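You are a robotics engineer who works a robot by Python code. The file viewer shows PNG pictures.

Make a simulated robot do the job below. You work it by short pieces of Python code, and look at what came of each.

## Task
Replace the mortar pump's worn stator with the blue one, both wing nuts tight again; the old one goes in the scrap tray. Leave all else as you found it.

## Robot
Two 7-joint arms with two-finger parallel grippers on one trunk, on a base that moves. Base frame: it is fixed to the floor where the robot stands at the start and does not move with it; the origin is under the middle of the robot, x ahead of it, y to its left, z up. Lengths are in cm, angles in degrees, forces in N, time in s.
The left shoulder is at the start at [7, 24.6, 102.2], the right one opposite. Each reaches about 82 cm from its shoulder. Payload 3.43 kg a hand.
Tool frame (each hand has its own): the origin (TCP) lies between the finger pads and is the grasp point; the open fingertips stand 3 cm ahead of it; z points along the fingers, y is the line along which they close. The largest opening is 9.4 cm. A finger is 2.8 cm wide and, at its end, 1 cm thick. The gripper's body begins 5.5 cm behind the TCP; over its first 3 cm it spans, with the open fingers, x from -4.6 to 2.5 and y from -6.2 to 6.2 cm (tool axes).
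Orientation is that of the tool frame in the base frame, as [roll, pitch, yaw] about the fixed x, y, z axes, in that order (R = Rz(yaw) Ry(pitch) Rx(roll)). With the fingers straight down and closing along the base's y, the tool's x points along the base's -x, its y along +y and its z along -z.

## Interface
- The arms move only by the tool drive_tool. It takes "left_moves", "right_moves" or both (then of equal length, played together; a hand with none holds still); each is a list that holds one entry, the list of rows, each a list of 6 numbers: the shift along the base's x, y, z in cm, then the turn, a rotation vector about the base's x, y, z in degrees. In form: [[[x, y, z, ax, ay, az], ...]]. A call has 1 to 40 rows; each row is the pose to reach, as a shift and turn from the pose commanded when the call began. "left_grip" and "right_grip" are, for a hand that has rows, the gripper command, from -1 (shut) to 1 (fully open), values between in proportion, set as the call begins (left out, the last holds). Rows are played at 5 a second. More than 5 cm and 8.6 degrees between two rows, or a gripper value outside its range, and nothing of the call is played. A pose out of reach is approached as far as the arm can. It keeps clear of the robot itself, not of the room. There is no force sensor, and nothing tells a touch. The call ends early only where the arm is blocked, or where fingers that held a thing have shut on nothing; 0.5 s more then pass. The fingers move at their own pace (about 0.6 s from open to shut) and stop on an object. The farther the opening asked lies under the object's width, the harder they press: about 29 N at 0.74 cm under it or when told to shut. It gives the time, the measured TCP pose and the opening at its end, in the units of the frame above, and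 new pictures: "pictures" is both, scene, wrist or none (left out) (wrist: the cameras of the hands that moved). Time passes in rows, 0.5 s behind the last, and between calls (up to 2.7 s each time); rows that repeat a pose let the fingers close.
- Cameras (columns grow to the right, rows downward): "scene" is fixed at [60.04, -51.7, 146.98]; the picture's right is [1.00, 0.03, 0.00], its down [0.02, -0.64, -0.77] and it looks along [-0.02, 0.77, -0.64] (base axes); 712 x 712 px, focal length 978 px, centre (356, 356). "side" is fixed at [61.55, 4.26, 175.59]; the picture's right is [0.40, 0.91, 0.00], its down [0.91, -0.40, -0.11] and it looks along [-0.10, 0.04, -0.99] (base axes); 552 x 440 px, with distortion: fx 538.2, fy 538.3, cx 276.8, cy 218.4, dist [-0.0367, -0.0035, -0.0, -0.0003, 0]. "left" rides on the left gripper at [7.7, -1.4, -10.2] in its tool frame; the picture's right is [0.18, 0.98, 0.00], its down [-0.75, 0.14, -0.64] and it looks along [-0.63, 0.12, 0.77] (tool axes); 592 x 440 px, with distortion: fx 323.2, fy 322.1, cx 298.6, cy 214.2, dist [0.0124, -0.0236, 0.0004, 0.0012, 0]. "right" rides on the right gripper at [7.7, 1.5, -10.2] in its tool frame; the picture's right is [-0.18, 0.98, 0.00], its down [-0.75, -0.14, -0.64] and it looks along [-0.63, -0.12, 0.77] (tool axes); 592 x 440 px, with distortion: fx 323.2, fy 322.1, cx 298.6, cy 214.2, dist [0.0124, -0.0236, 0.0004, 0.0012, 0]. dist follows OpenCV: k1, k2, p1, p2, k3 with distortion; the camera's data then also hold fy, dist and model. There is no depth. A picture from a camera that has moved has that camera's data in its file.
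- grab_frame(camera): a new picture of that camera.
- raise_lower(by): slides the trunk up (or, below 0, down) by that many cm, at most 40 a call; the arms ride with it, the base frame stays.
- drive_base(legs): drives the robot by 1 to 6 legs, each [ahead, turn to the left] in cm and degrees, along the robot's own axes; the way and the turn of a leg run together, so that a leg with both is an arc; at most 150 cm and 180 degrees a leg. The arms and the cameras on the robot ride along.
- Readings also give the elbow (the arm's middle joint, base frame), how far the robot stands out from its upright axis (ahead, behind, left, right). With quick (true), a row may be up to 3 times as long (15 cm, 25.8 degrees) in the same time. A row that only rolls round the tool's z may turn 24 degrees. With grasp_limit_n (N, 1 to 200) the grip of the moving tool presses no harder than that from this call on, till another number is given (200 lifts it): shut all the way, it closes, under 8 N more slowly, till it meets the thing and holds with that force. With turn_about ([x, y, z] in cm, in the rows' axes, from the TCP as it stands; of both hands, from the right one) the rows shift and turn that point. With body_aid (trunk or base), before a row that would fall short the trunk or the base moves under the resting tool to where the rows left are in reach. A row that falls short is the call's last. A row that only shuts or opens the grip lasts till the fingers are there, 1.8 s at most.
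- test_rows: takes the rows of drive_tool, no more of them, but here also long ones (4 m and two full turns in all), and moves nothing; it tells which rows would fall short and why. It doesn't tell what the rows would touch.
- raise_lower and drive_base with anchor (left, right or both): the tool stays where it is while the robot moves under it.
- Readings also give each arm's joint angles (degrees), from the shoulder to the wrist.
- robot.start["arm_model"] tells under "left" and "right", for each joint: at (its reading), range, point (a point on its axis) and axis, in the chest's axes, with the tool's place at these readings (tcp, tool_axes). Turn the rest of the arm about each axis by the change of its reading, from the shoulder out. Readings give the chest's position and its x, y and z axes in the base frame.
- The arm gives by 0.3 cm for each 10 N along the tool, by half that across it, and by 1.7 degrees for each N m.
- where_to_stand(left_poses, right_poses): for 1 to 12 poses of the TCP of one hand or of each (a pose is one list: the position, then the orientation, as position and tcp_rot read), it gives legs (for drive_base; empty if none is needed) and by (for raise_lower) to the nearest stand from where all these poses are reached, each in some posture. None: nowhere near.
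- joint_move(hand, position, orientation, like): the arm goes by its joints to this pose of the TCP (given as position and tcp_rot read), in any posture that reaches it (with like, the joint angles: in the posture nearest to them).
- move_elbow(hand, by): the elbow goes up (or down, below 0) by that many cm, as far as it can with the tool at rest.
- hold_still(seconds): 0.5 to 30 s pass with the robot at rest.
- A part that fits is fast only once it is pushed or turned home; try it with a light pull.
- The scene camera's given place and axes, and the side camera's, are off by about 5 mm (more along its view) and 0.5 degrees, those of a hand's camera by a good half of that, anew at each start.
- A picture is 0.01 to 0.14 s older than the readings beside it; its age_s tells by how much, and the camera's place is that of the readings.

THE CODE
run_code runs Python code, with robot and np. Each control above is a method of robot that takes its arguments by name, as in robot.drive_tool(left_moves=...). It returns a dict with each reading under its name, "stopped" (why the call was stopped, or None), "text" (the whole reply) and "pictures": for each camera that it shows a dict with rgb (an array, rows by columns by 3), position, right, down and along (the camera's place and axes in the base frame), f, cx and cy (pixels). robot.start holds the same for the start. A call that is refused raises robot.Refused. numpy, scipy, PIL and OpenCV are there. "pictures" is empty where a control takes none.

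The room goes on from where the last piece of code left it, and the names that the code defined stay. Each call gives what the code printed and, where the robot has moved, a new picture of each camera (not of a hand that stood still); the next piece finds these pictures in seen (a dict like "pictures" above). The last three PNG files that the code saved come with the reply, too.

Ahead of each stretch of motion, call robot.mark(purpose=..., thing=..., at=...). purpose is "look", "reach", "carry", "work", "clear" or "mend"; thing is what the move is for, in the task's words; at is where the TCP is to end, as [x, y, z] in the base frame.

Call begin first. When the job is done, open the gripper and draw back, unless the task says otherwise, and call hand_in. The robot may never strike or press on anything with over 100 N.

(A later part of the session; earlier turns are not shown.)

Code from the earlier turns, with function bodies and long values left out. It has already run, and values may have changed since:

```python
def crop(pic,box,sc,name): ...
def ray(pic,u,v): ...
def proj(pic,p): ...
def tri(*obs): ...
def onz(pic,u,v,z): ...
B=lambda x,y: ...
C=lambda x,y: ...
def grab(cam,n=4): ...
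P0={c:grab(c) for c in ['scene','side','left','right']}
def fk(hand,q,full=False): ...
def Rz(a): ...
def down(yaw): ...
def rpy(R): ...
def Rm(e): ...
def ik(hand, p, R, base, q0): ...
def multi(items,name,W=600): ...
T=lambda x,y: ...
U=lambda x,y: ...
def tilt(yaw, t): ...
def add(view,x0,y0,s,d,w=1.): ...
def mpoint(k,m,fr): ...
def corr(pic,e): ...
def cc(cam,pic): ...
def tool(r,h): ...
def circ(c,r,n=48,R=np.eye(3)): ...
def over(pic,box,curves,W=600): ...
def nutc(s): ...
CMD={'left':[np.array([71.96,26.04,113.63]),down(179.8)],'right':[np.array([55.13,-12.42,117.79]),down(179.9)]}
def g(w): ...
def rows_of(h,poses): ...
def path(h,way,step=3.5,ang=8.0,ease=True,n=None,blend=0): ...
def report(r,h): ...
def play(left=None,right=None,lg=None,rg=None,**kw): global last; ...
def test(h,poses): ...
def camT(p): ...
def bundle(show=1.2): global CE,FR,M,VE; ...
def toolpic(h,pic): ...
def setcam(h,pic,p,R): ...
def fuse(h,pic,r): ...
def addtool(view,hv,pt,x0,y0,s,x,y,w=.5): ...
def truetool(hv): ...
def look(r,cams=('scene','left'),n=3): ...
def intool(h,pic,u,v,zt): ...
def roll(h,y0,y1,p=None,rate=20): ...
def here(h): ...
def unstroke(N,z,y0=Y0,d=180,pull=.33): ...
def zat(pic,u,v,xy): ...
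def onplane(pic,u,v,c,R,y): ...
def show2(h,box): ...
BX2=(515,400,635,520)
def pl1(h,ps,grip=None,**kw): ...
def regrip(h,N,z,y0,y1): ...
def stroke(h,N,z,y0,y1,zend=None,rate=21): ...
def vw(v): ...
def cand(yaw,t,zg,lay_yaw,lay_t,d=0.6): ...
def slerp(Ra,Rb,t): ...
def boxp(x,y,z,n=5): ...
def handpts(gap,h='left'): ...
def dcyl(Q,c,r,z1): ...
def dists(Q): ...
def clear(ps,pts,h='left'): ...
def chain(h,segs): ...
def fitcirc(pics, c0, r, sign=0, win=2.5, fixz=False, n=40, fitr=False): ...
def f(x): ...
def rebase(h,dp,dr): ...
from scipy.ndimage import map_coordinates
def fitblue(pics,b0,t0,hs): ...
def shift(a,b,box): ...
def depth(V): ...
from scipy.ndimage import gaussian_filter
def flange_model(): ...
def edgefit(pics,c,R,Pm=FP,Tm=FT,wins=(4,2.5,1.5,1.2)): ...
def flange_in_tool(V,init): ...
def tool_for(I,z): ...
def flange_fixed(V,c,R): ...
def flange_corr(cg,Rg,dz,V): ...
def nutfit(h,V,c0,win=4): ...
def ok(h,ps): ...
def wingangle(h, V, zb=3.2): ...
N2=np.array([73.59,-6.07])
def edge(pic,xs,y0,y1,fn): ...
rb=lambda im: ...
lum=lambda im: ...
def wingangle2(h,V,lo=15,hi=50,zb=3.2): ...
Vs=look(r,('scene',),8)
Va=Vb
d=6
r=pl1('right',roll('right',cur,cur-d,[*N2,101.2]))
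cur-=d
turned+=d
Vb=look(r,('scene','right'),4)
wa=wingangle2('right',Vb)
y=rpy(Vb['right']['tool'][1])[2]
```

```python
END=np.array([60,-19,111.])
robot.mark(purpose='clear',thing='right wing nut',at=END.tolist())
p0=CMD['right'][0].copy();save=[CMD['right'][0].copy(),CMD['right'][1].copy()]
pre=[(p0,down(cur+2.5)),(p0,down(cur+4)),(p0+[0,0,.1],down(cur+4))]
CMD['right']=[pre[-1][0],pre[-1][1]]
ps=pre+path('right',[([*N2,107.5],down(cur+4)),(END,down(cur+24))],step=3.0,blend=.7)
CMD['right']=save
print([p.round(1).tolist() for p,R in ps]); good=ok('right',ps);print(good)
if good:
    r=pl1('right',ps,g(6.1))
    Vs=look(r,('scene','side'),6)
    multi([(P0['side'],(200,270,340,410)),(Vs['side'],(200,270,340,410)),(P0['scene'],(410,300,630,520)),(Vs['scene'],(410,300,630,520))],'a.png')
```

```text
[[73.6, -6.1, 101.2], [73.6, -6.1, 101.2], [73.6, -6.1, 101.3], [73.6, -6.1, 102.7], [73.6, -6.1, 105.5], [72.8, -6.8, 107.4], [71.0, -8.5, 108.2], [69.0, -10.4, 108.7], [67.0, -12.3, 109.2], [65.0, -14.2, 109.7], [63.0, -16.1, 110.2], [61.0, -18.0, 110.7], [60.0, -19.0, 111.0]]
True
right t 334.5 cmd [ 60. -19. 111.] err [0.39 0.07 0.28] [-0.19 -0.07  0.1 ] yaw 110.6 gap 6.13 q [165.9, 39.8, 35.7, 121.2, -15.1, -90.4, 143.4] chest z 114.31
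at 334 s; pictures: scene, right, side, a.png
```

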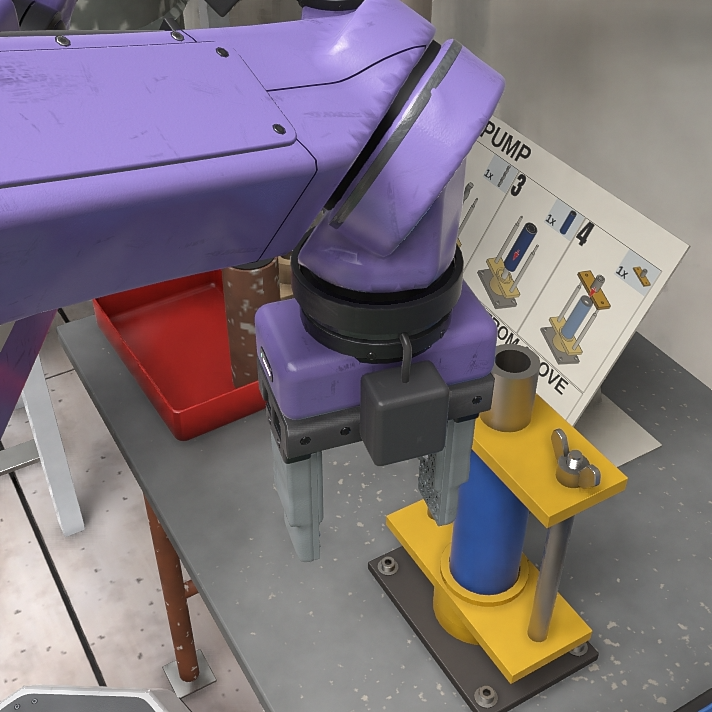

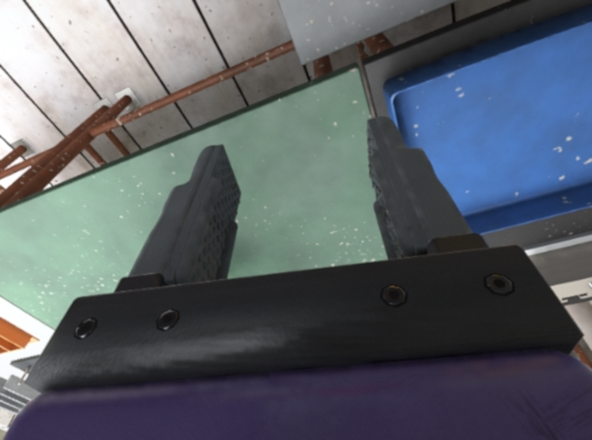

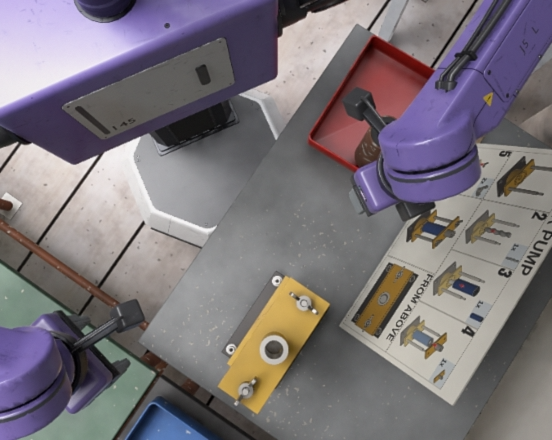

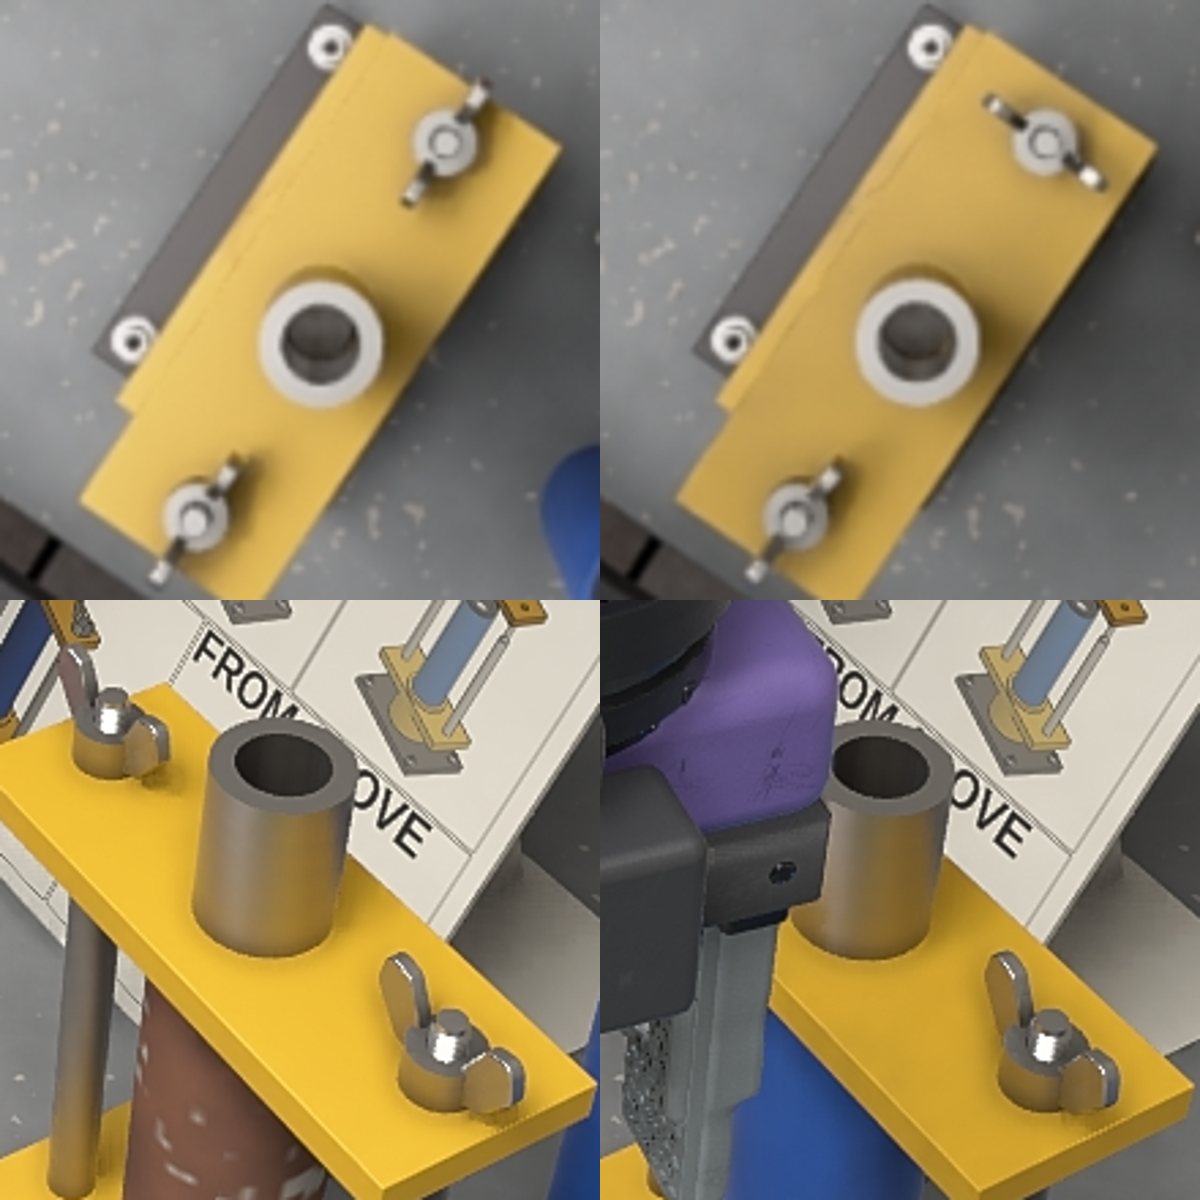

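```python
Lf=grab('left',3)
multi([(P0['side'],(0,0,552,440)),(Vs['side'],(0,0,552,440)),(Lf,(0,0,592,440)),(Vs['scene'],(400,480,640,660))],'a.png')
multi([(P0['scene'],(0,0,712,712)),(Vb['scene'],(0,0,712,712))],'b.png',W=712)
```

```text
at 334 s; pictures: a.png, b.png
```

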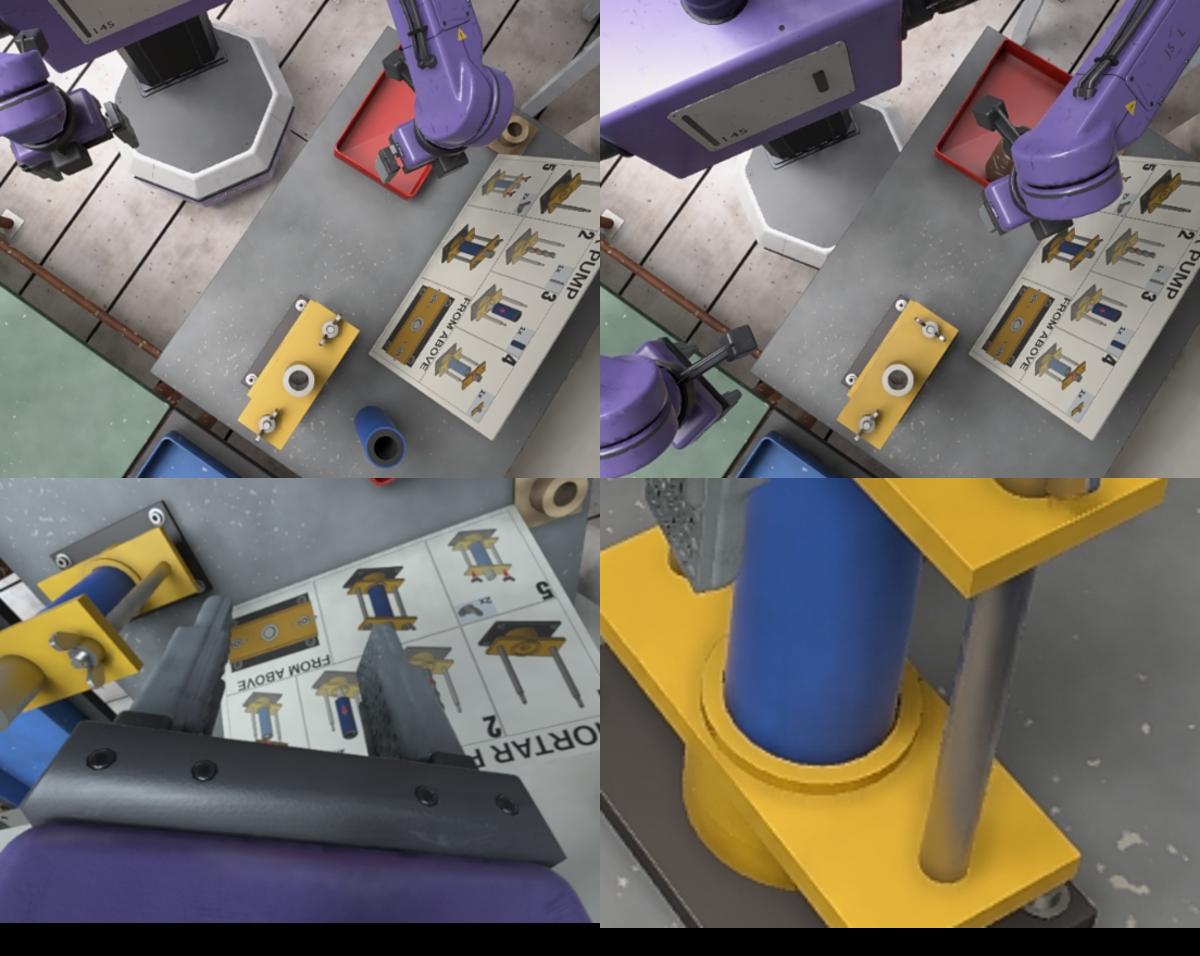

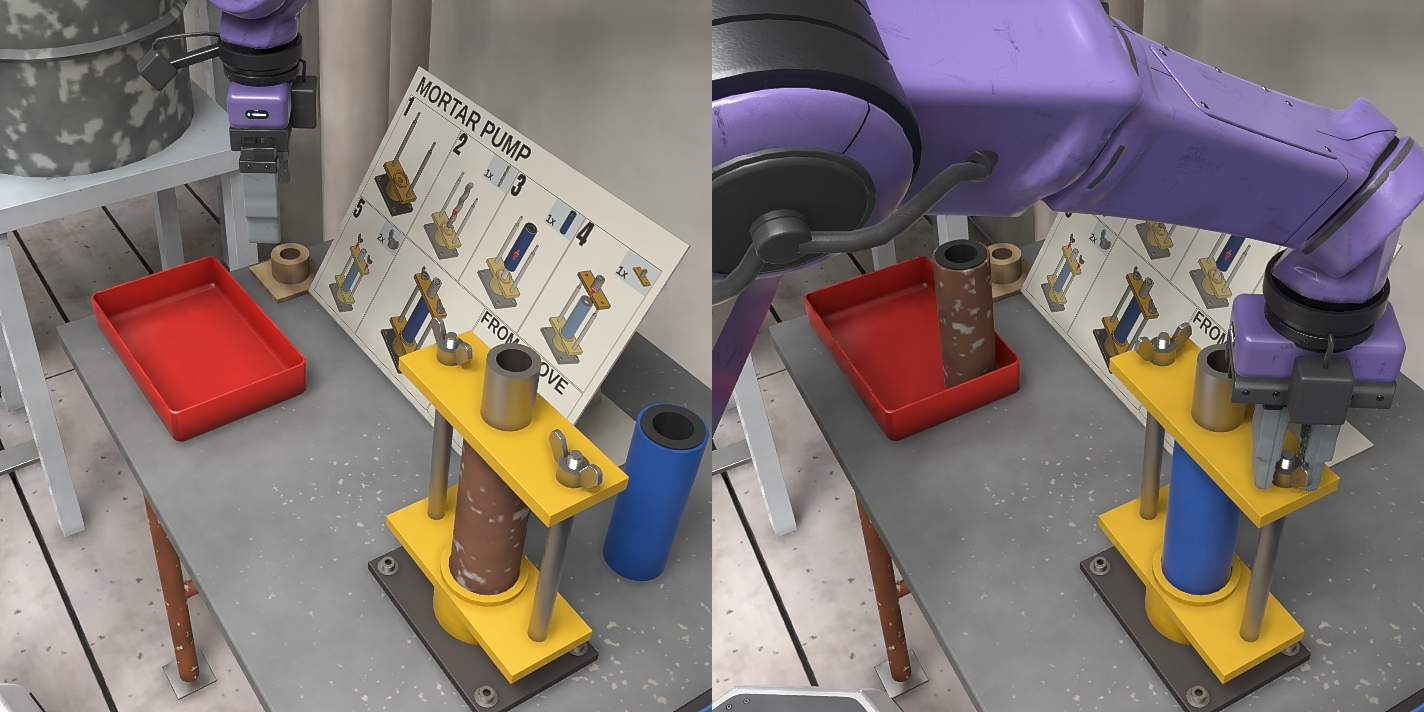

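Request:
hand_in()

```text
Handed in.
```

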